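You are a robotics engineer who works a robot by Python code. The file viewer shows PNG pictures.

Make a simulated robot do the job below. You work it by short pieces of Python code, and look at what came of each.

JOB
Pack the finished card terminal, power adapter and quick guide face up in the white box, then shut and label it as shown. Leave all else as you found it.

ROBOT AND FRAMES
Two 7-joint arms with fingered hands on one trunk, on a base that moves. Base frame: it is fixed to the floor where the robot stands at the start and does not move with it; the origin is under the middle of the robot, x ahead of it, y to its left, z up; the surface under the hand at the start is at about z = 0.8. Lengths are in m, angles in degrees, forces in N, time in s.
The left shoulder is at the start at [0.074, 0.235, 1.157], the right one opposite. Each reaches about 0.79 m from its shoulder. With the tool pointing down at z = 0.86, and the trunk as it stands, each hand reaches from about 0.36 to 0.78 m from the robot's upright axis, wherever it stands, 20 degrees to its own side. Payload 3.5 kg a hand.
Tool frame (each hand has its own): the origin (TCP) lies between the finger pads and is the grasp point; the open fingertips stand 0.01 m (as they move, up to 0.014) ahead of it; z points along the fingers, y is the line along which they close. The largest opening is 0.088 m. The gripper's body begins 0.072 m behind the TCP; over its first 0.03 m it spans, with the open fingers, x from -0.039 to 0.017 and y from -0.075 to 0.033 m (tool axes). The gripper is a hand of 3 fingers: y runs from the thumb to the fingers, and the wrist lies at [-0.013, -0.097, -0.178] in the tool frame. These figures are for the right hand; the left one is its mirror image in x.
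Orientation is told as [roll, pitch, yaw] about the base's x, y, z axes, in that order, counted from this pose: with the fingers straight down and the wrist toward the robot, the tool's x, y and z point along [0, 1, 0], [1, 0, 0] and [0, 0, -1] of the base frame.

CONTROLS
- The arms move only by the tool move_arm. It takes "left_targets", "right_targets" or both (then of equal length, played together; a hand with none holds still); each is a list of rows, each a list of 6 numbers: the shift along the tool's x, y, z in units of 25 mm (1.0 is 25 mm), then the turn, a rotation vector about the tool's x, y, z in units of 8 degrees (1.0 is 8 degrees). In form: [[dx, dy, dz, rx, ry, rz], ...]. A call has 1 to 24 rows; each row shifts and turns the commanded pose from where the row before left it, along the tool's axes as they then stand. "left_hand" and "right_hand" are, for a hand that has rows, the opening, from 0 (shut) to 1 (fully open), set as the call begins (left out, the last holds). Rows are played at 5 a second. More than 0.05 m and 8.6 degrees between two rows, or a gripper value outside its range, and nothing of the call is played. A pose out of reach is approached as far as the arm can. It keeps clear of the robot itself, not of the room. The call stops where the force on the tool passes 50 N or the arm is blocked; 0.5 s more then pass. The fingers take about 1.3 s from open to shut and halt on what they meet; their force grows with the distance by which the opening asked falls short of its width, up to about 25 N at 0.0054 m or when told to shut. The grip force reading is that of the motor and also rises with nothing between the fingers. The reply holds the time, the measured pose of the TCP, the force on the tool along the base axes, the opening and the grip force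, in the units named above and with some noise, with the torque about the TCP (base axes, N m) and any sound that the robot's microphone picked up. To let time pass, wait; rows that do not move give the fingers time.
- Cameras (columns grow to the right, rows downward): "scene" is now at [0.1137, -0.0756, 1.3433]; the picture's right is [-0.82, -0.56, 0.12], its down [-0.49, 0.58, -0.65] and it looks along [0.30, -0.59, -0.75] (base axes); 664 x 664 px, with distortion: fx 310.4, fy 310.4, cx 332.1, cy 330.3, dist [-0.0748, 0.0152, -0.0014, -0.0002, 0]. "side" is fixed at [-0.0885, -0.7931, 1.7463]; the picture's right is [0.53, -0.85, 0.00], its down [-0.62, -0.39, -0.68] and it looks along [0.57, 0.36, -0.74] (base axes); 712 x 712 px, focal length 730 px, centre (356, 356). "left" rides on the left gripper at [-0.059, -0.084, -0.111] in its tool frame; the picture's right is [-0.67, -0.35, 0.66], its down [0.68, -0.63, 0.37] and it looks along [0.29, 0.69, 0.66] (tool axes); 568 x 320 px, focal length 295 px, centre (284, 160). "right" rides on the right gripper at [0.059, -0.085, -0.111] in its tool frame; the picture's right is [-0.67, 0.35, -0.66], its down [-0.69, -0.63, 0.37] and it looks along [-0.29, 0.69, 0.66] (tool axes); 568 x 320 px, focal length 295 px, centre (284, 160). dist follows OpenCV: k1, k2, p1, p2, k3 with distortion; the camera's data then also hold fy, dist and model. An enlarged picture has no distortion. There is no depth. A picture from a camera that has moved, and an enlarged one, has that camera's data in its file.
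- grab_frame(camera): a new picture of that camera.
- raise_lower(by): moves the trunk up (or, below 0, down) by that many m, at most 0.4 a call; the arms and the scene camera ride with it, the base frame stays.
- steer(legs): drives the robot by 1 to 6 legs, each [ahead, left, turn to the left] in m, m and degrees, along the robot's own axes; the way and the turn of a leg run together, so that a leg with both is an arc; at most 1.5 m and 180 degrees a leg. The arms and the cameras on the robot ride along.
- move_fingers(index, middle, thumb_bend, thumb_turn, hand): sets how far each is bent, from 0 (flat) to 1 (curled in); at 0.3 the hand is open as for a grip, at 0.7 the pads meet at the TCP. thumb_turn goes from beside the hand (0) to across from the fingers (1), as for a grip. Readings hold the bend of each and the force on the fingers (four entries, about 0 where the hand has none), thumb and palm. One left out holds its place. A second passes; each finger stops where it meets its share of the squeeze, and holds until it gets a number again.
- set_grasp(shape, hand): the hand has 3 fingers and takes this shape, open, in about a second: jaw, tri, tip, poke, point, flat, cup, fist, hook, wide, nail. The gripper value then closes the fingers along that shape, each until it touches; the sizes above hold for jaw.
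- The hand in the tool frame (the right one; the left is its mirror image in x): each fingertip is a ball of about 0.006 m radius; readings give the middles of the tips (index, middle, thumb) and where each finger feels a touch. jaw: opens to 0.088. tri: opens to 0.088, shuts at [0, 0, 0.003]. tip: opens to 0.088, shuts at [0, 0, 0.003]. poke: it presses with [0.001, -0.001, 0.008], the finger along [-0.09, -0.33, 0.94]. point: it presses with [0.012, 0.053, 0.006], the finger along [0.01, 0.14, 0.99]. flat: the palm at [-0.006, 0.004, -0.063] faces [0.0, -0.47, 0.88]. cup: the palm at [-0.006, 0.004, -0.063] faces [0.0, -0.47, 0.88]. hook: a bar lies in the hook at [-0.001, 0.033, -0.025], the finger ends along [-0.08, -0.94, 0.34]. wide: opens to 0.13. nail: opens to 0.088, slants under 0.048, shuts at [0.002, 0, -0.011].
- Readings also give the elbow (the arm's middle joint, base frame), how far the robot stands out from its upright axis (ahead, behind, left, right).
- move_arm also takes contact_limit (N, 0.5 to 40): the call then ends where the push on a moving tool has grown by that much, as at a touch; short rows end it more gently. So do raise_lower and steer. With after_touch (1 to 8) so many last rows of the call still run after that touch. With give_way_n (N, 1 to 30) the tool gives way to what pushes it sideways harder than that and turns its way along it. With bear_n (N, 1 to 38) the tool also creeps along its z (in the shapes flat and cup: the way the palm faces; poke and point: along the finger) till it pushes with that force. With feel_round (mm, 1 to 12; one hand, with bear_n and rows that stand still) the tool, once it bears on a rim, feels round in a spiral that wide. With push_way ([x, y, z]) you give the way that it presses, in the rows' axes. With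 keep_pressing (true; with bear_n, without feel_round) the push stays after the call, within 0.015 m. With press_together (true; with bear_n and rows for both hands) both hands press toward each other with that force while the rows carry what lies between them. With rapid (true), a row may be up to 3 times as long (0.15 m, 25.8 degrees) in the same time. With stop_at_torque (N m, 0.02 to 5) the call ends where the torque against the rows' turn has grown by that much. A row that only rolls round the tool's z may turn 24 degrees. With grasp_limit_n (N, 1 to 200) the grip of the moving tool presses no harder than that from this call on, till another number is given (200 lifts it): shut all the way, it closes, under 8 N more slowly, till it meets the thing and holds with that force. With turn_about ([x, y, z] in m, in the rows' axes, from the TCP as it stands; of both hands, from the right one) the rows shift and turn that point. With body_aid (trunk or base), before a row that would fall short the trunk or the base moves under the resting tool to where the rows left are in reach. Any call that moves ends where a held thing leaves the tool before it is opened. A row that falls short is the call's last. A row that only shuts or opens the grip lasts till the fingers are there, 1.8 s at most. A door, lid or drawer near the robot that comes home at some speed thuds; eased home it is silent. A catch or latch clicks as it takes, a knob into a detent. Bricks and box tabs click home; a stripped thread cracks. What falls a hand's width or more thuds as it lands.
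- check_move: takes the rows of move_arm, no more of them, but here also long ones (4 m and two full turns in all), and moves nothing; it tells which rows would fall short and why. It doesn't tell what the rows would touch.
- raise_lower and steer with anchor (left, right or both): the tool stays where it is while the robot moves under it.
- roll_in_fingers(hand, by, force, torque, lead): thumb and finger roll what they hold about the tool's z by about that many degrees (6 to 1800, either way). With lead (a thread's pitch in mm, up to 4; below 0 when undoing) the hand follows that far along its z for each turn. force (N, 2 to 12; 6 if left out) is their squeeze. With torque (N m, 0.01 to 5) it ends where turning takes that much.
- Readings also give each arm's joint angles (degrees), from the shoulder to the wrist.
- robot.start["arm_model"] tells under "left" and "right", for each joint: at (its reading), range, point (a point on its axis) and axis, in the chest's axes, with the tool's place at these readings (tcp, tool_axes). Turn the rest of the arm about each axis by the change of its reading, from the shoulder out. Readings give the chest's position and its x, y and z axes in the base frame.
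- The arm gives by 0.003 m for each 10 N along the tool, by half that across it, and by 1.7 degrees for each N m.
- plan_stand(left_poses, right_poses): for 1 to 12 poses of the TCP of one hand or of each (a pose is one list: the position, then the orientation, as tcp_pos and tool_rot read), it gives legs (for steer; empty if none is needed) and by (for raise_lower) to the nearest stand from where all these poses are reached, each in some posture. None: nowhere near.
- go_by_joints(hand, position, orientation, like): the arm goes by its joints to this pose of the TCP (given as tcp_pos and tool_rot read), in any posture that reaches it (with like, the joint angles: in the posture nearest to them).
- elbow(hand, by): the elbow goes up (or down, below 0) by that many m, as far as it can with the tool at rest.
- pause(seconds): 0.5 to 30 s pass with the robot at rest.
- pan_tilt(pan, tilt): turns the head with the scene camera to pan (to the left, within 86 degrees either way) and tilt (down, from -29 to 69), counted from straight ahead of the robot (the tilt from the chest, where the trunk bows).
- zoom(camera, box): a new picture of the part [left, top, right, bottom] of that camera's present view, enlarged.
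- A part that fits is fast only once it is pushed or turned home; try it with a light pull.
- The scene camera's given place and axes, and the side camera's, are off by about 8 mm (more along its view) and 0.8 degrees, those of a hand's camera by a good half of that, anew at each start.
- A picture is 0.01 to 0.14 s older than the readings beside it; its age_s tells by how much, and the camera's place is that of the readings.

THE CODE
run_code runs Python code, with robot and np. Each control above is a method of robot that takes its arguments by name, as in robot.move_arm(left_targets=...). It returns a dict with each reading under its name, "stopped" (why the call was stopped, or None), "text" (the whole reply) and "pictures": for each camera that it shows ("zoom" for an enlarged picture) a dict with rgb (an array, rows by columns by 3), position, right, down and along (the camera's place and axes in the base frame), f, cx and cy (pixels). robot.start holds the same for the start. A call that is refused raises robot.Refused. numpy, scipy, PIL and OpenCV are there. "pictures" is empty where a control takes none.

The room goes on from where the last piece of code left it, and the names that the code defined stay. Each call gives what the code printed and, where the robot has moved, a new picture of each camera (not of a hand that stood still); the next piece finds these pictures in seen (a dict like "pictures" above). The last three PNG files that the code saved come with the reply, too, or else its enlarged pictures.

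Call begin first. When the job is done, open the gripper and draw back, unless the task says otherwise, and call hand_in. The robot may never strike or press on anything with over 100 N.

Request:
begin()

```text
The code runs in /workdir/runs/start0.
t: 0.0
left_tcp_pos: [0.4674, -0.0198, 1.0101]
left_tool_rot: [0.1, 0.1, 0.0]
left_wrist_force: [0.6, -0.3, 0.3]
left_torque: [-0.01, 0.01, 0.0]
left_finger_gap: 0.0877
left_gripper_force: 0.2
left_shape: jaw
left_bend: [0.3, 0.3, 0.3, 0.97]
left_finger forces: [0.0, 0.1, 0.0, 0.0, 0.0, 0.1]
left_fingertips: [[-0.0046, 0.0484, 0.0021], [0.0092, 0.0498, 0.0031], [0.0, -0.0504, 0.001]]
left_joint angles: [83.4, 27.6, -55.7, 110.8, 97.8, -137.5, 136.6]
left_elbow: [0.3711, 0.271, 1.1069]
right_tcp_pos: [0.3575, -0.3947, 1.0173]
right_tool_rot: [0.1, 0.1, 0.0]
right_wrist_force: [-0.1, 0.5, 0.4]
right_torque: [-0.01, 0.0, 0.03]
right_finger_gap: 0.0876
right_gripper_force: 0.0
right_shape: jaw
right_bend: [0.3, 0.3, 0.3, 0.97]
right_finger forces: [0.1, 0.1, 0.0, 0.0, 0.0, 0.1]
right_fingertips: [[0.0058, 0.049, 0.0022], [-0.0092, 0.0497, 0.003], [-0.0001, -0.0501, 0.0009]]
right_joint angles: [42.8, 137.3, -50.6, 139.0, 94.6, -28.9, 50.0]
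right_elbow: [0.0133, -0.4676, 1.3407]
trunk travel left (down, up): [-0.225, 0.23]
robot x, y, heading: [0.0005, -0.0027, -0.0]
stands out: [0.531, 0.23, 0.331, 0.541]
chest position: [0.0145, -0.001, 1.1474]
chest axes: [[0.9898, 0.0002, -0.1421], [0.0, 1.0, 0.0014], [0.1421, -0.0014, 0.9898]]
head pan, tilt: [-55.9, 44.6]
at 0 s; pictures: scene, right, left, side
```

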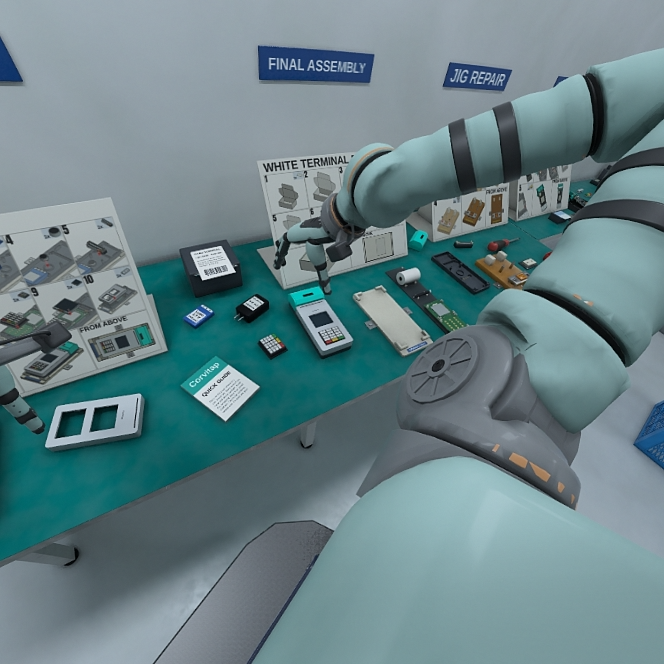

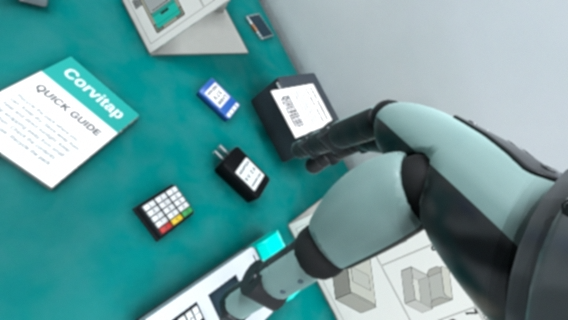

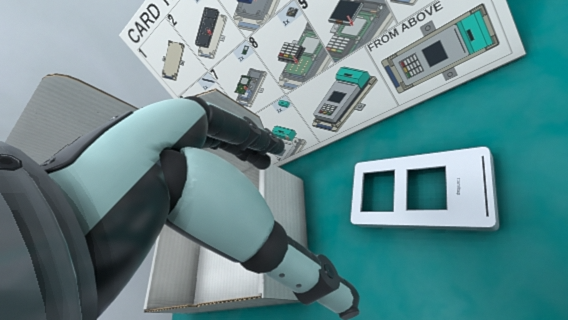

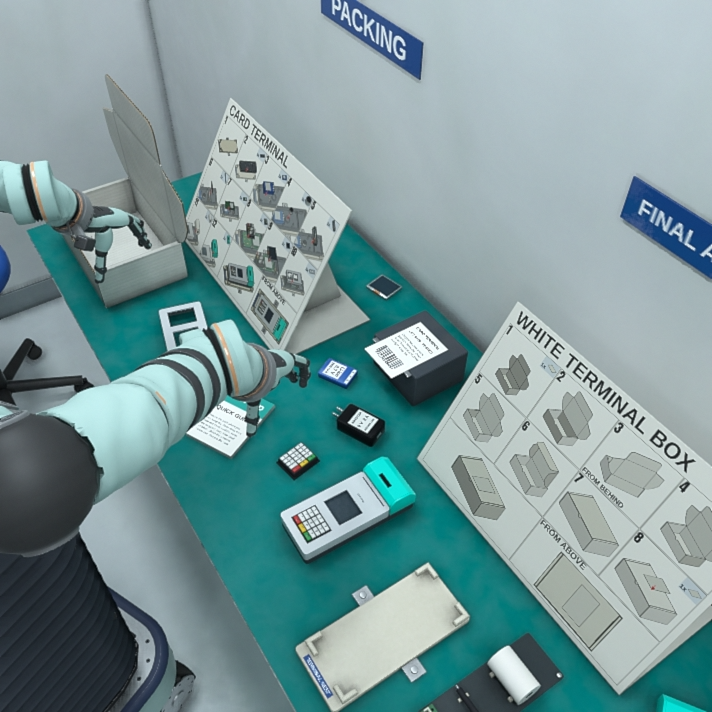

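```python
from PIL import Image
import json
def save(p,name):
    Image.fromarray(np.asarray(p['rgb']).astype(np.uint8)).save(name)
print(robot.start.keys())
for k,p in robot.start['pictures'].items():
    print(k,{a:b for a,b in p.items() if a!='rgb'})
r=robot.zoom(camera='side',box=[412,290,712,700]); save(r['pictures']['zoom'],'a.png')
print(r['pictures']['zoom']['rgb'].shape)
r=robot.zoom(camera='side',box=[20,60,280,320]); save(r['pictures']['zoom'],'b.png')
r=robot.zoom(camera='side',box=[170,290,480,600]); save(r['pictures']['zoom'],'c.png')
print(json.dumps(robot.start['arm_model']))
```

```text
dict_keys(['stopped', 'text', 't', 'left_tcp_pos', 'left_tool_rot', 'left_wrist_force', 'left_torque', 'left_finger_gap', 'left_gripper_force', 'left_shape', 'left_bend', 'left_finger forces', 'left_fingertips', 'left_joint angles', 'left_elbow', 'right_tcp_pos', 'right_tool_rot', 'right_wrist_force', 'right_torque', 'right_finger_gap', 'right_gripper_force', 'right_shape', 'right_bend', 'right_finger forces', 'right_fingertips', 'right_joint angles', 'right_elbow', 'trunk travel left (down, up)', 'robot x, y, heading', 'stands out', 'chest position', 'chest axes', 'head pan, tilt', 'pictures', 'arm_model'])
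scene {'position': array([ 0.1137, -0.0756,  1.3433]), 'right': array([-0.8196, -0.5609,  0.1169]), 'down': array([-0.4911,  0.5826, -0.6476]), 'along': array([ 0.2952, -0.5882, -0.7529]), 'f': 310.4, 'cx': 332.1, 'cy': 330.3, 'fy': 310.4, 'dist': array([-0.0748,  0.0152, -0.0014, -0.0002,  0.    ]), 'model': 'radial', 'age_s': 0.046}
right {'position': array([ 0.2738, -0.3364,  1.1285]), 'right': array([ 0.3489, -0.6714,  0.6539]), 'down': array([-0.6297, -0.6848, -0.367 ]), 'along': array([ 0.6941, -0.2837, -0.6616]), 'f': 295.1, 'cx': 284.0, 'cy': 160.0, 'age_s': 0.037}
left {'position': array([ 0.3828, -0.0785,  1.1199]), 'right': array([-0.3501, -0.6688, -0.6559]), 'down': array([-0.6295,  0.6865, -0.3639]), 'along': array([ 0.6936,  0.2855, -0.6613]), 'f': 295.1, 'cx': 284.0, 'cy': 160.0, 'age_s': 0.029}
side {'position': array([-0.0885, -0.7931,  1.7463]), 'right': array([ 0.5314, -0.8471,  0.    ]), 'down': array([-0.6241, -0.3915, -0.6762]), 'along': array([ 0.5728,  0.3593, -0.7367]), 'f': 729.9, 'cx': 356.0, 'cy': 356.0, 'age_s': 0.07}
(712, 712, 3)
{"left": {"at": [83.43, 27.58, -55.71, 110.82, 97.76, -137.48, 136.58], "range": [[-66.0, 170.0], [-23.0, 147.0], [-147.0, 147.0], [2.0, 144.0], [-164.0, 164.0], [-164.0, 164.0], [-172.0, 172.0]], "point": [[0.0371, 0.1746, 0.0007], [0.0569, 0.2368, 0.0175], [0.1451, 0.2553, 0.0128], [0.3573, 0.2716, 0.0099], [0.3722, 0.1808, 0.037], [0.3431, -0.0036, 0.0914], [0.3822, -0.0036, 0.0527]], "axis": [[0.0005, -0.9557, -0.2942], [0.1121, -0.2923, 0.9497], [-0.9773, -0.2054, 0.0521], [0.0087, -0.2846, -0.9586], [0.1494, 0.9482, -0.2802], [-0.7746, 0.6284, -0.0717], [-0.7101, 0.001, 0.7041]], "slides": [false, false, false, false, false, false, false], "tcp": [0.4645, -0.0165, -0.0706], "tool_axes": [[-0.0006, 1.0, -0.0019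], [0.9897, 0.0008, 0.1434], [0.1434, -0.0018, -0.9897]]}, "right": {"at": [42.84, 137.35, -50.58, 139.01, 94.63, -28.95, 50.04], "range": [[-66.0, 170.0], [-23.0, 147.0], [-147.0, 147.0], [2.0, 144.0], [-164.0, 164.0], [-164.0, 164.0], [-172.0, 172.0]], "point": [[0.037, -0.1714, 0.0011], [0.0506, -0.2373, 0.0063], [0.0195, -0.302, 0.0612], [-0.0262, -0.4642, 0.1911], [0.0662, -0.46, 0.1657], [0.2338, -0.4044, 0.0845], [0.2728, -0.4045, 0.0457]], "axis": [[-0.0009, -0.9549, 0.2968], [-0.7318, -0.2017, -0.651], [-0.3432, -0.7163, 0.6076], [0.1914, 0.58, 0.7918], [0.8622, 0.286, -0.418], [0.8226, -0.5558, 0.1199], [0.7101, -0.0009, -0.7041]], "slides": [false, false, false, false, false, false, false], "tcp": [0.3552, -0.3919, -0.0777], "tool_axes": [[-0.0001, 1.0, -0.0014], [0.9897, 0.0004, 0.1434], [0.1434, -0.0014, -0.9897]]}}
at 0 s; pictures: a.png, b.png, c.png
```

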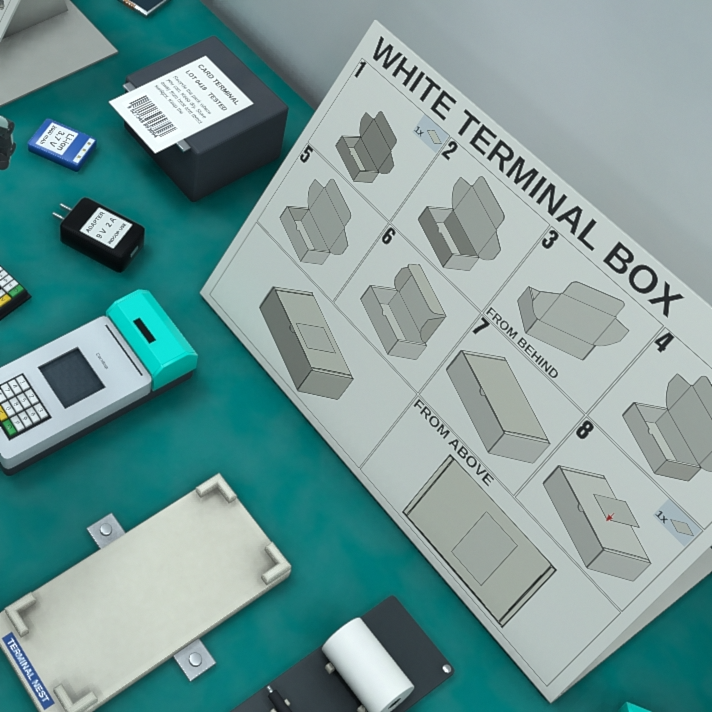

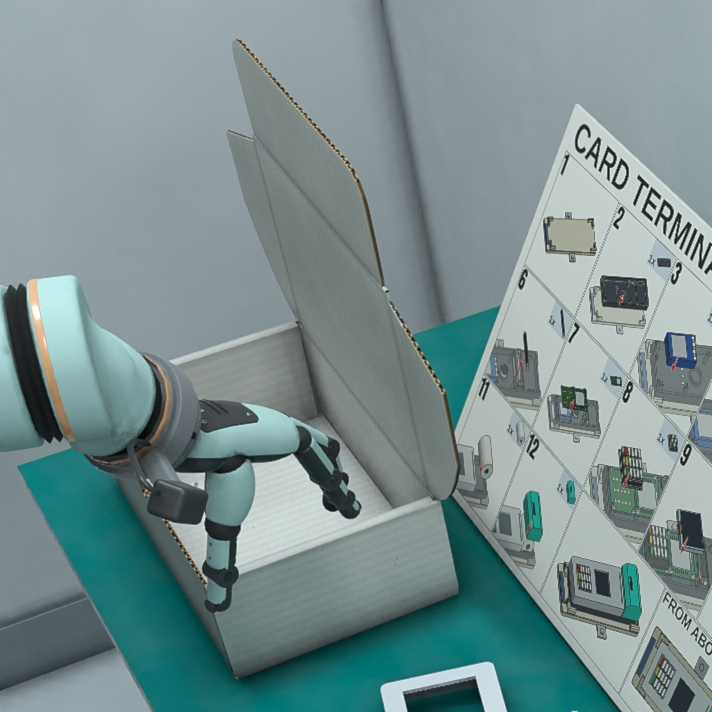

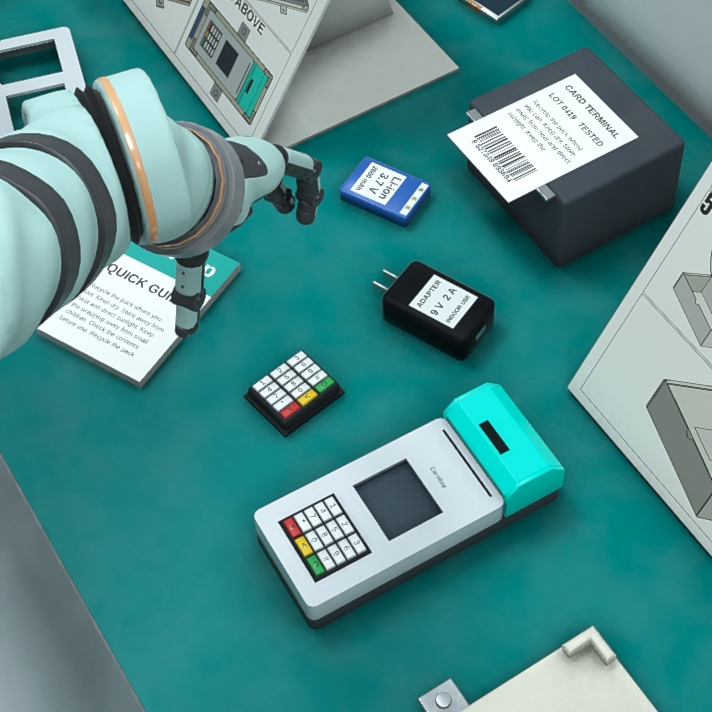

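```python
import cv2
def zoom(cam,box,name=None):
    r=robot.zoom(camera=cam,box=[int(b) for b in box]); p=r['pictures']['zoom']
    if name: save(p,name)
    return p
p1=zoom('side',[470,330,610,470],'a.png')
p2=zoom('side',[575,410,712,570],'b.png')
p3=zoom('side',[435,380,575,530],'c.png')
print({a:b for a,b in p1.items() if a!='rgb'},p1['rgb'].shape,p2['rgb'].shape)
```

```text
{'position': array([-0.0885, -0.7931,  1.7463]), 'right': array([ 0.5314, -0.8471,  0.    ]), 'down': array([-0.6241, -0.3915, -0.6762]), 'along': array([ 0.5728,  0.3593, -0.7367]), 'f': 3711.9, 'cx': -579.8, 'cy': 132.2, 'age_s': 0.07} (712, 712, 3) (712, 712, 3)
at 0 s; pictures: a.png, b.png, c.png
```

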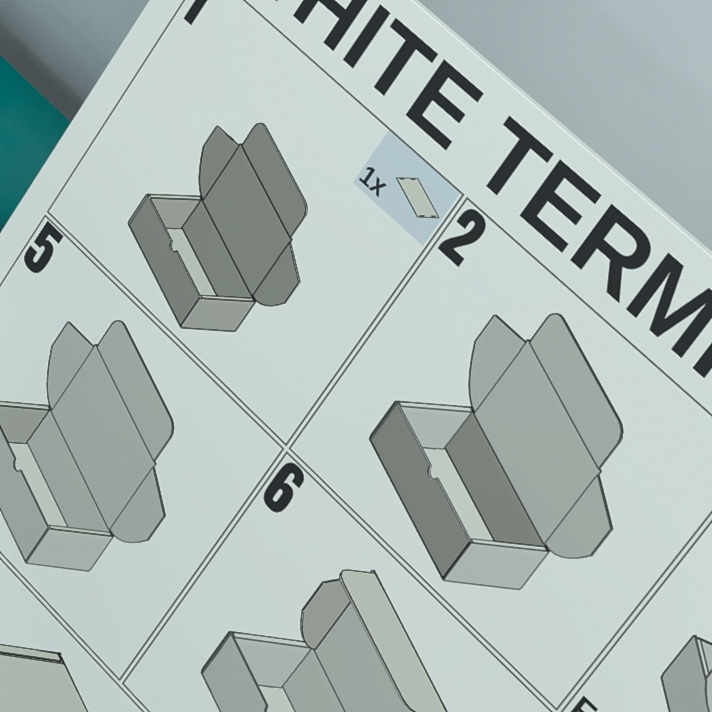

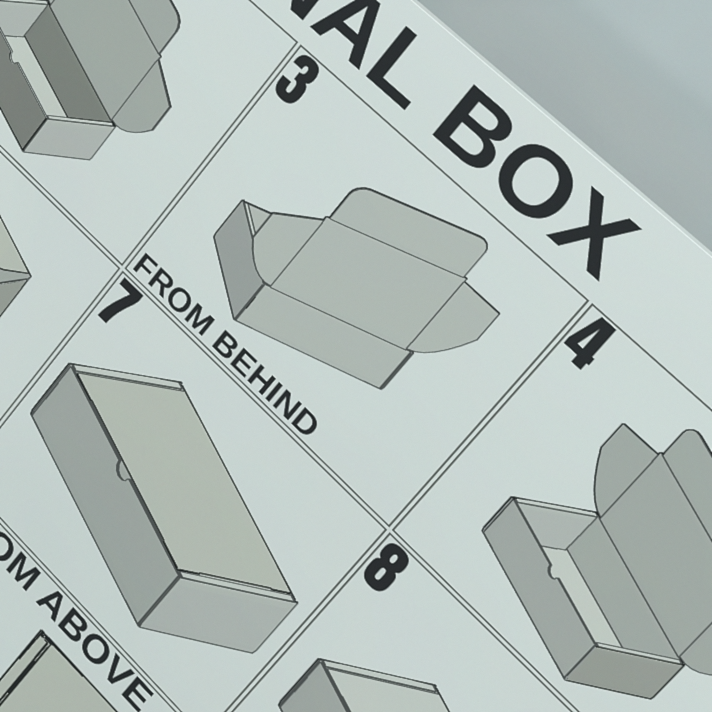

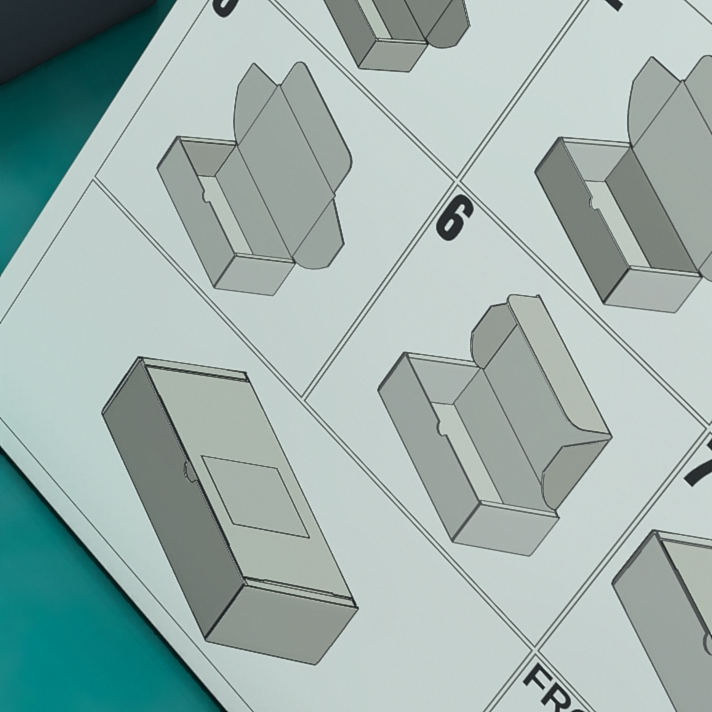

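```python
p1=zoom('side',[590,530,712,652],'a.png')
p2=zoom('side',[520,520,660,660],'b.png')
p=zoom('side',[412,290,712,700])
# rectify the board
src=np.float32([[375,20],[552,700],[201,291]])
p3=zoom('side',[340,300,480,440],'c.png')
```

```text
at 0 s; pictures: a.png, b.png, c.png
```

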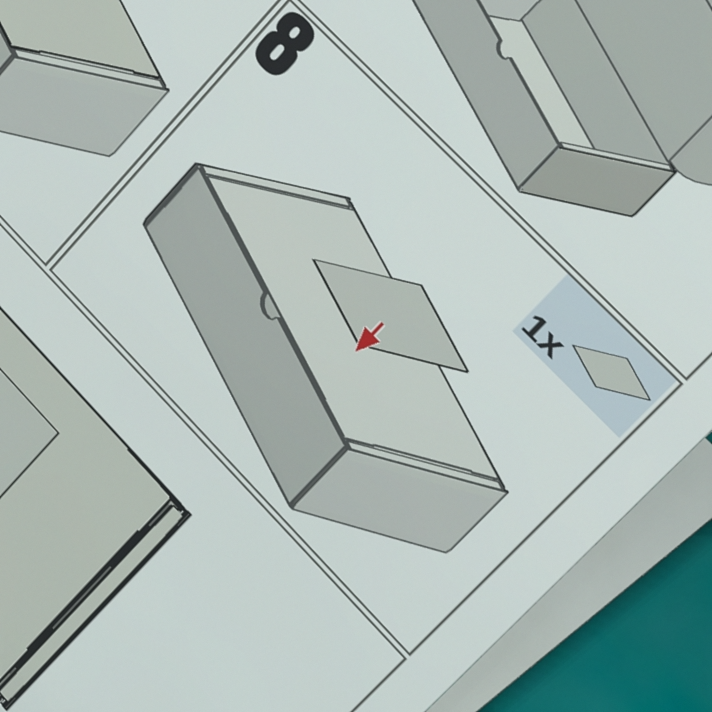

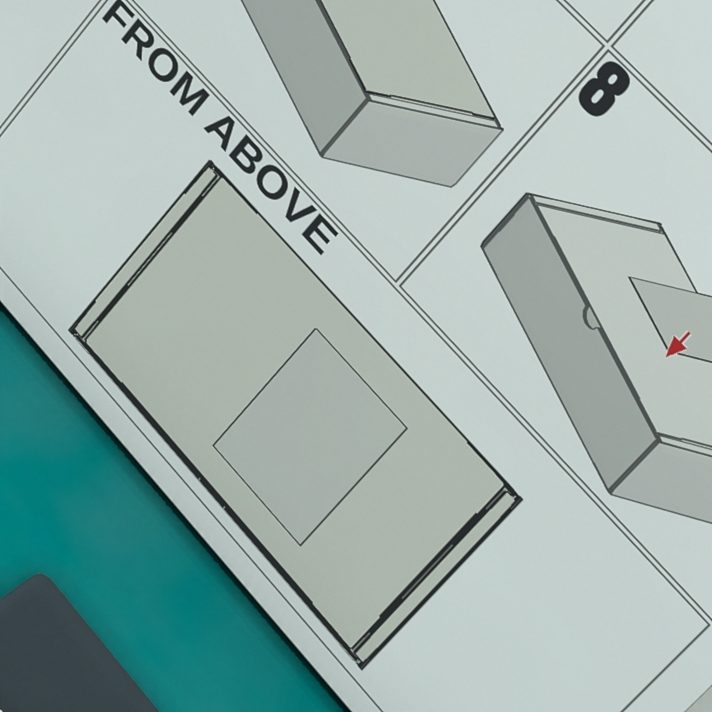

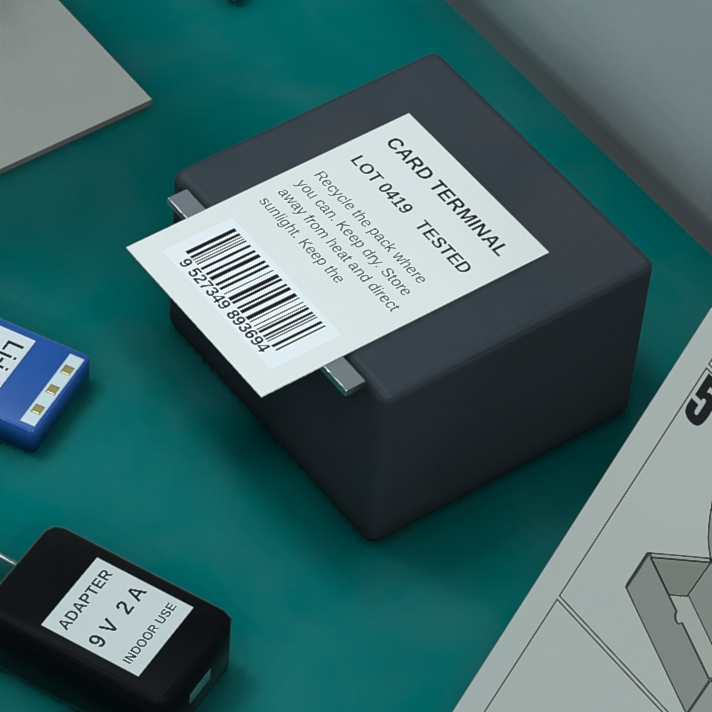

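```python
from scipy.spatial.transform import Rotation as Rot
np.set_printoptions(precision=4,suppress=True,linewidth=150)
def ray(p,u,v):
    f=p['f']; fy=p.get('fy',f)
    if 'dist' in p and p['dist'] is not None and np.any(p['dist']):
        K=np.array([[f,0,p['cx']],[0,fy,p['cy']],[0,0,1]])
        x,y=cv2.undistortPoints(np.array([[[u,v]]],float),K,np.array(p['dist'],float))[0,0]
    else:
        x=(u-p['cx'])/f; y=(v-p['cy'])/fy
    d=np.array(p['along'])+x*np.array(p['right'])+y*np.array(p['down'])
    return np.array(p['position'],float),d/np.linalg.norm(d)
def onz(p,u,v,z):
    o,d=ray(p,u,v); return o+d*(z-o[2])/d[2]
def proj(p,X):
    X=np.array(X,float)-np.array(p['position']); z=X@p['along']; x=X@p['right']/z; y=X@p['down']/z
    if 'dist' in p and p['dist'] is not None and np.any(p['dist']):
        k1,k2,p1,p2,k3=p['dist']; r2=x*x+y*y; s=1+k1*r2+k2*r2*r2+k3*r2**3
        x,y=x*s+2*p1*x*y+p2*(r2+2*x*x), y*s+p1*(r2+2*y*y)+2*p2*x*y
    return np.array([p['cx']+p['f']*x,p['cy']+p.get('fy',p['f'])*y])
def tri(*obs):
    A=np.zeros((3,3));b=np.zeros(3);rs=[]
    for p,u,v in obs:
        o,d=ray(p,u,v);M=np.eye(3)-np.outer(d,d);A+=M;b+=M@o;rs.append((M,o))
    X=np.linalg.solve(A,b)
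    return X,[round(float(np.linalg.norm(M@(X-o))),4) for M,o in rs]
S=robot.start['pictures']['side']; C0=robot.start['pictures']['scene']
for n,(u,v,z) in dict(boxFR=(107,307,.8),boxBR=(187,277,.8),term=(350,508,.83),adap=(360,420,.825),guide=(230,425,.8),disp=(415,405,.8),cover=(183,325,.81),te1=(28,231,.8),te2=(290,712,.8),te3=(172,182,.8),cardL=(185,240,.8),cardR=(274,350,.8),wl=(417,459,.8),wr=(618,694,.8)).items():
    print(n,onz(S,u,v,z))
r=robot.pan_tilt(pan=15,tilt=40); print(r['text'])
```

```text
boxFR [0.5048 0.1303 0.8   ]
boxBR [0.6493 0.0595 0.8   ]
term [ 0.3693 -0.4958  0.83  ]
adap [ 0.5145 -0.4223  0.825 ]
guide [ 0.4104 -0.2393  0.8   ]
disp [ 0.6058 -0.473   0.8   ]
cover [ 0.5375 -0.0304  0.81  ]
te1 [0.5834 0.4369 0.8   ]
te2 [ 0.107  -0.5758  0.8   ]
te3 [0.8777 0.3023 0.8   ]
cardL [0.7349 0.1393 0.8   ]
cardR [ 0.5822 -0.2007  0.8   ]
wl [ 0.5132 -0.5278  0.8   ]
wr [ 0.3392 -0.9067  0.8   ]
t: 1.8
left_tcp_pos: [0.4672, -0.0201, 1.01]
left_tool_rot: [0.1, 0.1, 0.0]
left_wrist_force: [0.5, -0.3, 0.1]
left_torque: [0.0, -0.02, 0.0]
left_finger_gap: 0.0877
left_gripper_force: 0.0
left_shape: jaw
left_bend: [0.3, 0.3, 0.3, 0.97]
left_finger forces: [0.0, 0.0, 0.1, 0.0, 0.0, 0.0]
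left_fingertips: [[-0.0046, 0.0484, 0.0021], [0.0092, 0.0498, 0.0031], [0.0, -0.0504, 0.001]]
left_joint angles: [83.5, 27.5, -55.8, 110.7, 97.9, -137.5, 136.6]
left_elbow: [0.3687, 0.2723, 1.1076]
right_tcp_pos: [0.3577, -0.3948, 1.0177]
right_tool_rot: [0.1, 0.1, 0.0]
right_wrist_force: [0.0, 0.5, -0.1]
right_torque: [0.01, -0.01, 0.01]
right_finger_gap: 0.0876
right_gripper_force: 0.1
right_shape: jaw
right_bend: [0.3, 0.3, 0.3, 0.97]
right_finger forces: [0.0, 0.1, 0.1, 0.0, 0.0, 0.0]
right_fingertips: [[0.0058, 0.049, 0.0022], [-0.0092, 0.0497, 0.003], [-0.0001, -0.0501, 0.0009]]
right_joint angles: [42.9, 137.3, -50.5, 138.9, 95.1, -29.0, 49.7]
right_elbow: [0.0133, -0.4676, 1.3407]
trunk travel left (down, up): [-0.225, 0.23]
robot x, y, heading: [0.0005, -0.0027, -0.0]
stands out: [0.531, 0.23, 0.331, 0.541]
chest position: [0.0145, -0.0009, 1.1474]
chest axes: [[0.9898, 0.0002, -0.1422], [0.0, 1.0, 0.0013], [0.1422, -0.0013, 0.9898]]
head pan, tilt: [15.1, 40.0]
at 2 s; pictures: scene, side
```

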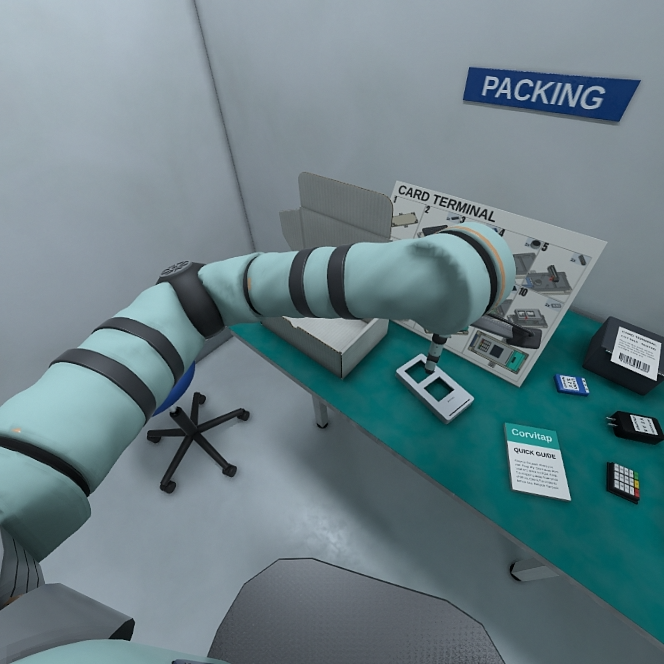

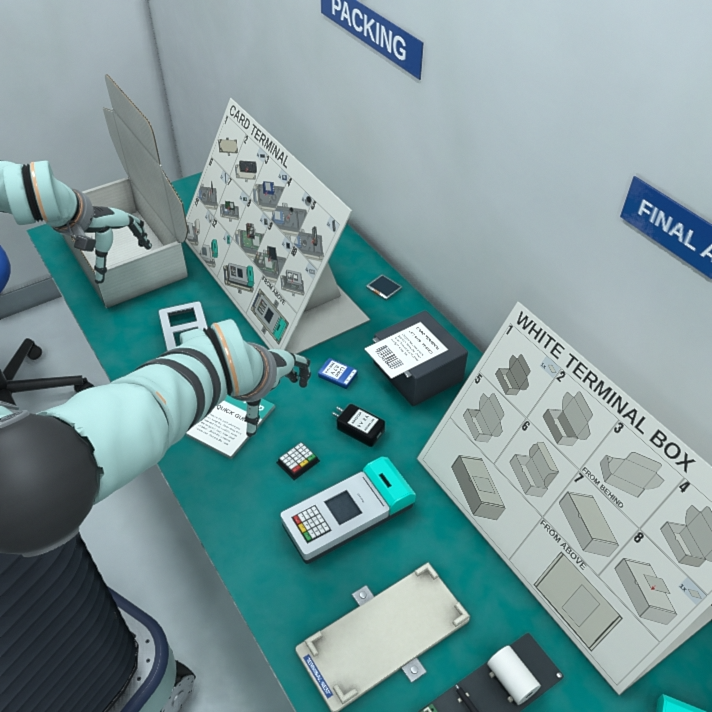

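```python
import time
R0=np.array([[0,1,0],[1,0,0],[0,0,-1]],float).T
def rpy2R(r): return Rot.from_euler('xyz',r,degrees=True).as_matrix()@R0
def R2rpy(R): return Rot.from_matrix(R@R0.T).as_euler('xyz',degrees=True)
ST={'r':r}
def upd(r): ST['r']=r; return r
def pose(h):
    r=ST['r']; return np.array(r[h+'_tcp_pos'],float),rpy2R(r[h+'_tool_rot'])
TH=-25.2
def Rz(a): return Rot.from_euler('z',a,degrees=True).as_matrix()
def Ry(a): return Rot.from_euler('y',a,degrees=True).as_matrix()
def Rx(a): return Rot.from_euler('x',a,degrees=True).as_matrix()
RT=Rz(TH)
def W(a,b,z): return RT@np.array([a,b,z],float)   # table frame -> base
def T(X): return RT.T@np.array(X,float)
sc=seen['scene']
for n,(u,v,z) in dict(stoolc=(190,432,.1),c1=(229,471,.03),c2=(168,487,.03),c3=(243,415,.03),c4=(153,436,.03),leg1=(322,425,0),leg2=(520,578,0),bf=(295,559,.25),bf2=(470,615,.25),tcorner=(231,326,.8),tedge=(660,650,.8)).items():
    X=onz(sc,u,v,z);print(n,X,T(X))
for n,(u,v,z) in dict(b1=(172,665,.25),b2=(125,600,.25),b3=(165,705,.25),wheel=(190,700,0)).items():
    X=onz(S,u,v,z);print(n,X,T(X))
r=upd(robot.pan_tilt(pan=60,tilt=55)); save(robot.grab_frame(camera='scene')['pictures']['scene'],'a.png')
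r=upd(robot.pan_tilt(pan=-10,tilt=69)); save(robot.grab_frame(camera='scene')['pictures']['scene'],'b.png')
```

```text
stoolc [0.5185 0.8064 0.1   ] [0.1258 0.9504 0.1   ]
c1 [0.4291 0.5936 0.03  ] [0.1355 0.7198 0.03  ]
c2 [0.3    0.8119 0.03  ] [-0.0742  0.8624  0.03  ]
c3 [0.6808 0.6473 0.03  ] [0.3404 0.8755 0.03  ]
c4 [0.4744 1.011  0.03  ] [-0.0012  1.1168  0.03  ]
leg1 [0.7376 0.2794 0.    ] [0.5485 0.5669 0.    ]
leg2 [ 0.3423 -0.5496  0.    ] [ 0.5437 -0.3516  0.    ]
bf [0.2001 0.1908 0.25  ] [0.0998 0.2579 0.25  ]
bf2 [ 0.192  -0.3057  0.25  ] [ 0.3039 -0.1948  0.25  ]
tcorner [0.5838 0.4161 0.8   ] [0.3511 0.6251 0.8   ]
tedge [ 0.195  -0.3701  0.8   ] [ 0.334  -0.2519  0.8   ]
b1 [ 0.1669 -0.1976  0.25  ] [ 0.2352 -0.1077  0.25  ]
b2 [ 0.2161 -0.0214  0.25  ] [0.2047 0.0726 0.25  ]
b3 [ 0.1025 -0.2373  0.25  ] [ 0.1938 -0.171   0.25  ]
wheel [ 0.1726 -0.1851  0.    ] [ 0.235 -0.094  0.   ]
at 5 s; pictures: scene, side, a.png, b.png
```

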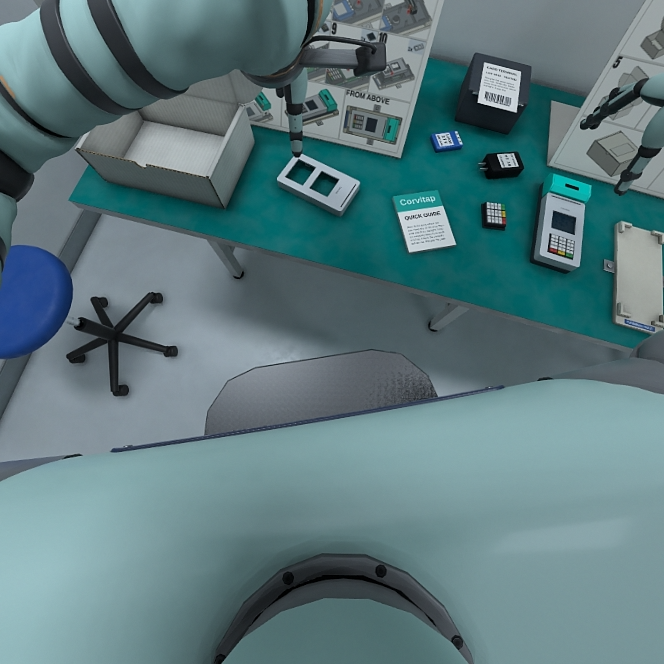

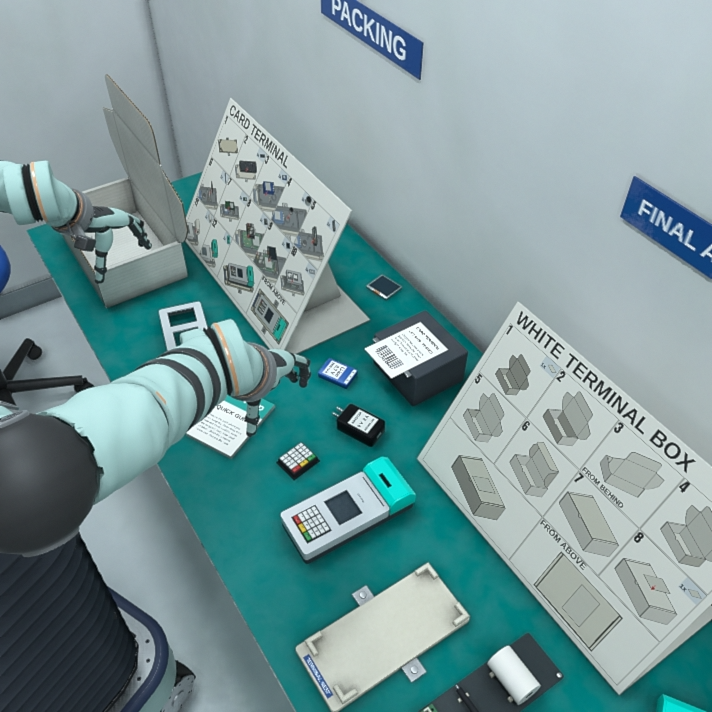

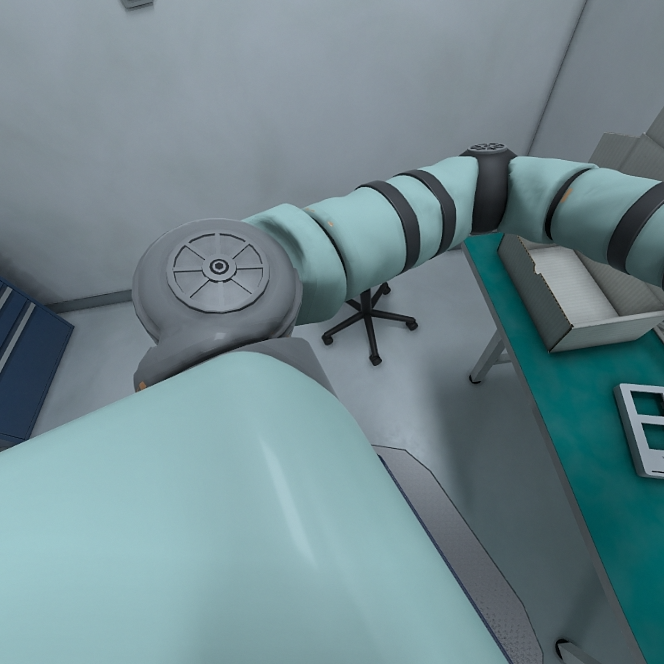

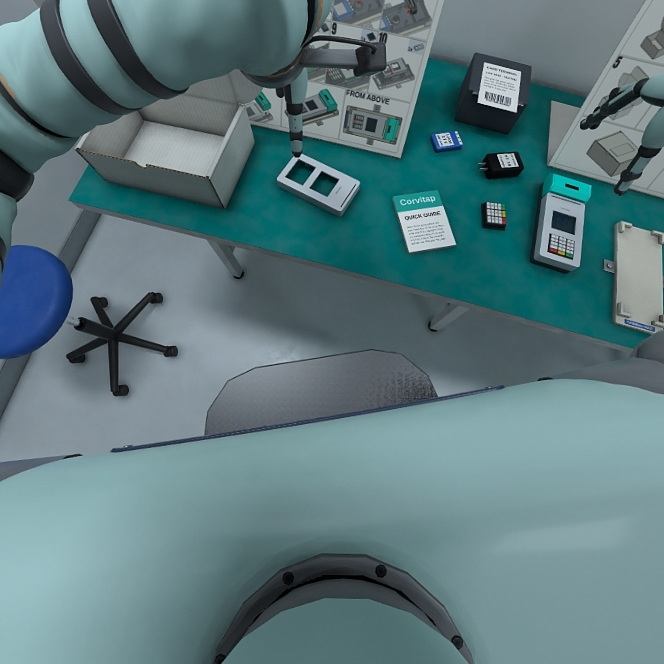

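```python
sc=seen['scene']
pb=zoom('scene',[65,60,265,260],'a.png')
pi=zoom('scene',[380,60,600,280],'b.png')
print({a:b for a,b in pb.items() if a!='rgb'})
print({a:b for a,b in pi.items() if a!='rgb'})
ps=zoom('side',[50,60,310,320],'c.png')
```

```text
{'position': array([ 0.1178, -0.012 ,  1.3106]), 'right': array([-0.171 , -0.985 ,  0.0232]), 'down': array([-0.9606,  0.1614, -0.2264]), 'along': array([ 0.2193, -0.061 , -0.9738]), 'f': 923.1, 'cx': 864.6, 'cy': 873.6, 'age_s': 0.038}
{'position': array([ 0.1178, -0.012 ,  1.3106]), 'right': array([-0.171 , -0.985 ,  0.0232]), 'down': array([-0.9606,  0.1614, -0.2264]), 'along': array([ 0.2193, -0.061 , -0.9738]), 'f': 844.2, 'cx': -130.8, 'cy': 800.1, 'age_s': 0.038}
at 5 s; pictures: a.png, b.png, c.png
```

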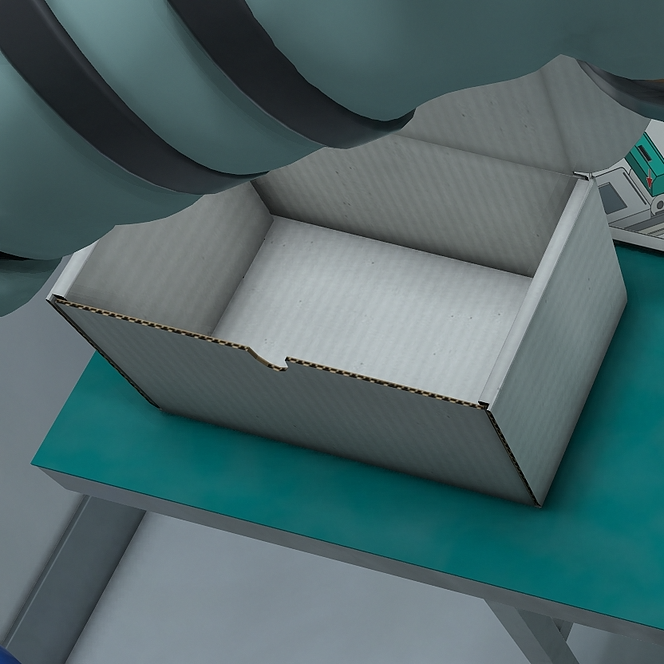

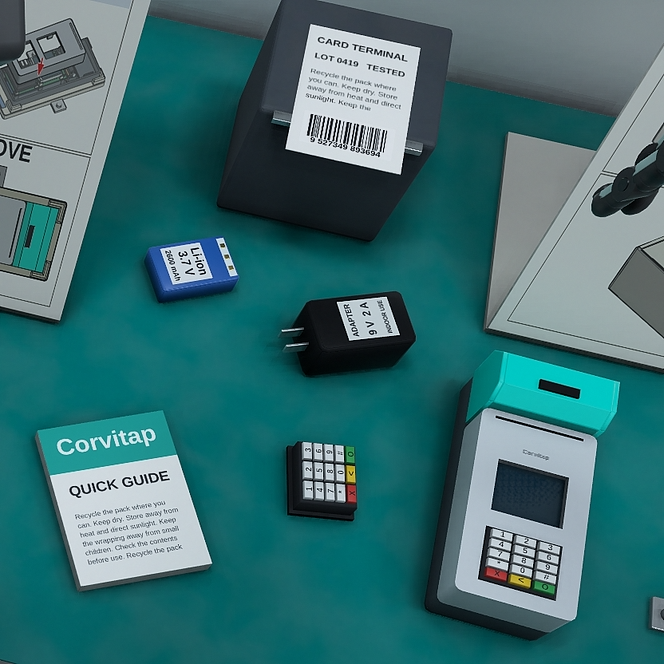

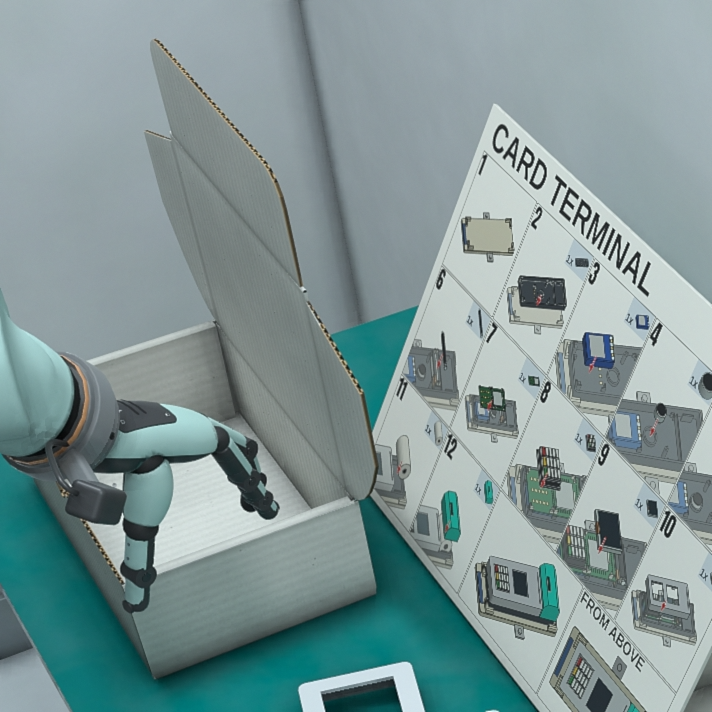

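```python
pc=zoom('side',[170,290,480,600])
pd=zoom('side',[340,300,480,440])
def tt(n,*obs):
    X,e=tri(*obs); print(n,X,'T',T(X),e); return X
tt('box FR bottom',(pb,540,507),(ps,156,677))
tt('box BR bottom',(pb,627,300),(ps,376,592))
tt('box BR top',(pb,595,177),(ps,358,500))
tt('box BL inner bottom',(pb,272,214),(ps,238,414))
tt('guide FR',(pi,212,564),(pc,140,381))
tt('guide BR',(pi,162,410),(pc,241,264))
tt('label FL',(pi,285,149),(pd,126,247))
tt('label FR',(pi,400,174),(pd,262,397))
tt('label BL',(pi,311,24),(pd,409,114))
tt('label BR',(pi,421,45),(pd,549,252))
tt('disp FR bottom',(pi,371,241),(pd,373,541))
tt('adapter label a',(pi,337,302),(pd,98,558))
tt('adapter label b',(pi,398,335),(pd,141,677))
tt('term screen FL',(pi,492,512),(pc,355,486))
tt('term screen FR',(pi,562,528),(pc,393,540))
tt('term screen BR',(pi,567,476),(pc,442,512))
tt('term hood slot',(pi,559,389),(pc,494,437))
tt('term key red',(pi,497,574),(pc,292,526))
for n,(u,v,z) in dict(FLb=(162,411,.8),FRb=(540,507,.8),BRb=(627,300,.8),FLt=(48,299,.89),FRt=(492,409,.89),BRt=(595,177,.89),tc=(31,463,.8),te=(660,630,.8)).items():
    X=onz(pb,u,v,z);print(n,X,T(X))
```

```text
box FR bottom [0.4898 0.112  0.8154] T [0.3955 0.3099 0.8154] [0.0042, 0.0042]
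box BR bottom [0.6346 0.0441 0.8135] T [0.5554 0.3101 0.8135] [0.0051, 0.0051]
box BR top [0.6373 0.0438 0.8936] T [0.558  0.3109 0.8936] [0.0049, 0.0049]
box BL inner bottom [0.7308 0.2636 0.8188] T [0.549  0.5497 0.8188] [0.0061, 0.0061]
guide FR [ 0.3507 -0.2894  0.8184] T [ 0.4406 -0.1126  0.8184] [0.0039, 0.0039]
guide BR [ 0.4685 -0.2866  0.8166] T [ 0.5459 -0.0598  0.8166] [0.0035, 0.0035]
label FL [ 0.5989 -0.3775  0.8832] T [ 0.7027 -0.0865  0.8832] [0.004, 0.004]
label FR [ 0.5677 -0.4456  0.8835] T [ 0.7034 -0.1614  0.8835] [0.0036, 0.0036]
label BL [ 0.6991 -0.4251  0.8832] T [ 0.8136 -0.087   0.8832] [0.0042, 0.0042]
label BR [ 0.668  -0.4926  0.8845] T [ 0.8142 -0.1613  0.8845] [0.0034, 0.0034]
disp FR bottom [ 0.5877 -0.4776  0.812 ] T [ 0.7351 -0.182   0.812 ] [0.0044, 0.0044]
adapter label a [ 0.5194 -0.4163  0.8359] T [ 0.6473 -0.1555  0.8359] [0.0039, 0.0039]
adapter label b [ 0.4883 -0.4509  0.8347] T [ 0.6339 -0.2001  0.8347] [0.0038, 0.0038]
term screen FL [ 0.3479 -0.4639  0.8412] T [ 0.5123 -0.2716  0.8412] [0.0049, 0.0049]
term screen FR [ 0.3293 -0.5041  0.8416] T [ 0.5126 -0.3159  0.8416] [0.0044, 0.0044]
term screen BR [ 0.3624 -0.5192  0.8423] T [ 0.549  -0.3155  0.8423] [0.0031, 0.0031]
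term hood slot [ 0.4173 -0.5231  0.8553] T [ 0.6003 -0.2956  0.8553] [0.0038, 0.0038]
term key red [ 0.3036 -0.4483  0.8452] T [ 0.4655 -0.2763  0.8452] [0.004, 0.004]
FLb [0.601  0.3415 0.8   ] [0.3984 0.5649 0.8   ]
FRb [0.4961 0.1147 0.8   ] [0.4001 0.315  0.8   ]
BRb [0.6413 0.0441 0.8   ] [0.5614 0.313  0.8   ]
FLt [0.5951 0.3379 0.89  ] [0.3946 0.5591 0.89  ]
FRt [0.4913 0.1116 0.89  ] [0.397  0.3101 0.89  ]
BRt [0.6342 0.0425 0.89  ] [0.5557 0.3085 0.89  ]
tc [0.5753 0.4202 0.8   ] [0.3416 0.6251 0.8   ]
te [0.4015 0.0517 0.8   ] [0.3412 0.2177 0.8   ]
at 5 s; pictures: 022_zoom.png, 023_zoom.png
```

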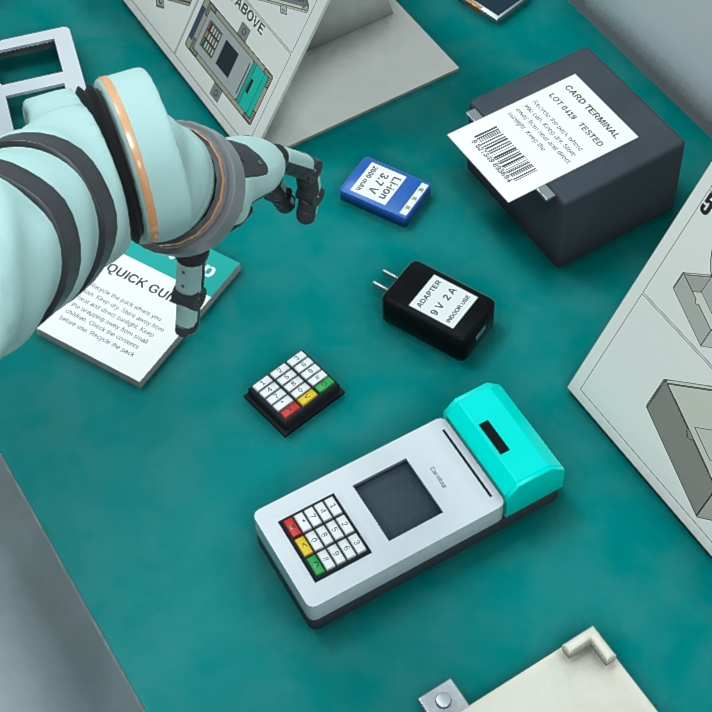

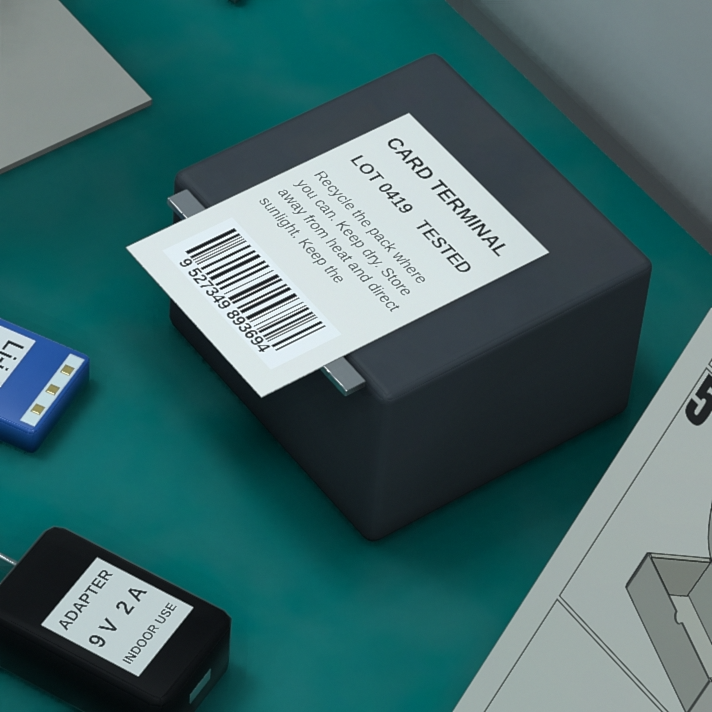

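```python
def brief(r,hs=('left','right')):
    s='t=%.1f stopped=%s'%(r['t'],r['stopped'])
    for h in hs:
        R=RT.T@rpy2R(r[h+'_tool_rot'])
        s+='\n %s T%s rpyT%s F_T%s gap %.4f gf %s ff %s J%s'%(h[0],T(r[h+'_tcp_pos']),np.round(R2rpy(R),1),np.round(T(r[h+'_wrist_force']),1),r[h+'_finger_gap'],r[h+'_gripper_force'],r[h+'_finger forces'],np.round(r[h+'_joint angles']).astype(int))
    known=('t:','left_','right_','trunk travel','robot x','stands out','chest ','head pan')
    ex=[l for l in r['text'].split('\n') if not l.startswith(known)]
    if ex: s+='\n  >> '+' | '.join(ex)
    print(s)
def poseT(h):
    P,R=pose(h); return T(P),RT.T@R
def mkrows(P0,R0_,way,step=0.02,ang=6,n=None):
    # way: list of (P,R) in any one frame; returns rows
    rows=[];P,R=np.array(P0,float),R0_
    for (P1,R1) in way:
        P1=np.array(P1,float)
        rv=Rot.from_matrix(R.T@R1).as_rotvec()
        k=n or max(1,int(np.ceil(max(np.linalg.norm(P1-P)/step,np.degrees(np.linalg.norm(rv))/ang)-1e-6)))
        dP=(P1-P)/k;dR=Rot.from_rotvec(rv/k).as_matrix()
        for i in range(k):
            rows.append(list(R.T@dP/0.025)+list(np.degrees(rv/k)/8))
            P=P+dP;R=R@dR
    return [[float(x) for x in r] for r in rows]
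def asR(R): 
    R=np.array(R,float); return R if R.shape==(3,3) else rpy2R(R)
def path(h,way,step=0.02,ang=6,grip=None,show=True,hold=0,**kw):
    P,R=poseT(h); w=[];Rl=R
    for (p,q) in way:
        Rl=Rl if q is None else asR(q); w.append((p,Rl))
    rows=mkrows(P,R,w,step,ang)+[[0.]*6]*hold
    for i in range(0,len(rows),24):
        a={h+'_targets':rows[i:i+24]}
        if grip is not None: a[h+'_hand']=grip
        r=upd(robot.move_arm(**a,**kw))
        if r['stopped']: break
    if show: brief(r,(h,))
    return r
def go(h,P,R=None,**kw): return path(h,[(P,R)],**kw)
def rel(h,d,**kw): return go(h,poseT(h)[0]+np.array(d,float),None,**kw)
def chk(h,way):
    P,R=poseT(h); w=[];Rl=R
    for (p,q) in way:
        Rl=Rl if q is None else asR(q); w.append((p,Rl))
    rows=mkrows(P,R,w,0.1,25)
    r=robot.check_move(**{h+'_targets':rows[:24]}); 
    print(len(rows),'rows:',r['text'] if isinstance(r,dict) else r); return r
def grip(h,g,n=1,**kw):
    r=upd(robot.move_arm(**{h+'_targets':[[0]*6]*n,h+'_hand':g},**kw)); brief(r,(h,)); return r
def base():
    x,y,hd=ST['r']['robot x, y, heading']; return T([x,y,0])[:2],hd-TH
def drive(a,b,hd=0,**kw):
    (a0,b0),h0=base(); d=Rz(-h0)@np.array([a-a0,b-b0,0])
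    legs=[]
    if np.hypot(d[0],d[1])>0.003: legs.append([float(d[0]),float(d[1]),0])
    if abs(hd-h0)>0.5: legs.append([0,0,float(hd-h0)])
    r=upd(robot.steer(legs=legs,**kw)); print('base',base(),r['stands out']); brief(r); return r
r=drive(0.0,0.0,0)
r=upd(robot.pan_tilt(pan=0,tilt=50))
chk('left',[([0.40,0.22,1.05],[0,0,0])])
```

```text
base (array([-0.0011,  0.0016]), 0.3000000000000007) [0.531, 0.263, 0.331, 0.541]
t=6.9 stopped=None
 l T[ 0.4663 -0.0181  1.0102] rpyT[0.1 0.1 0.1] F_T[-0.2 -0.4  0.4] gap 0.0877 gf 0.1 ff [0.0, 0.0, 0.1, 0.0, 0.0, 0.1] J[  84   28  -56  111   98 -138  137]
 r T[ 0.3592 -0.3935  1.0185] rpyT[0.  0.1 0.3] F_T[0.1 0.3 0.1] gap 0.0877 gf 0.0 ff [0.1, 0.1, 0.0, 0.0, 0.1, 0.0] J[ 43 137 -50 139  95 -29  50]
3 rows: every row is in reach
left fingertips at the last pose, as now bent (base frame): [[0.498, 0.005, 1.048], [0.505, 0.017, 1.047], [0.41, 0.051, 1.049]]
at 8 s; pictures: scene, right, left, side
```

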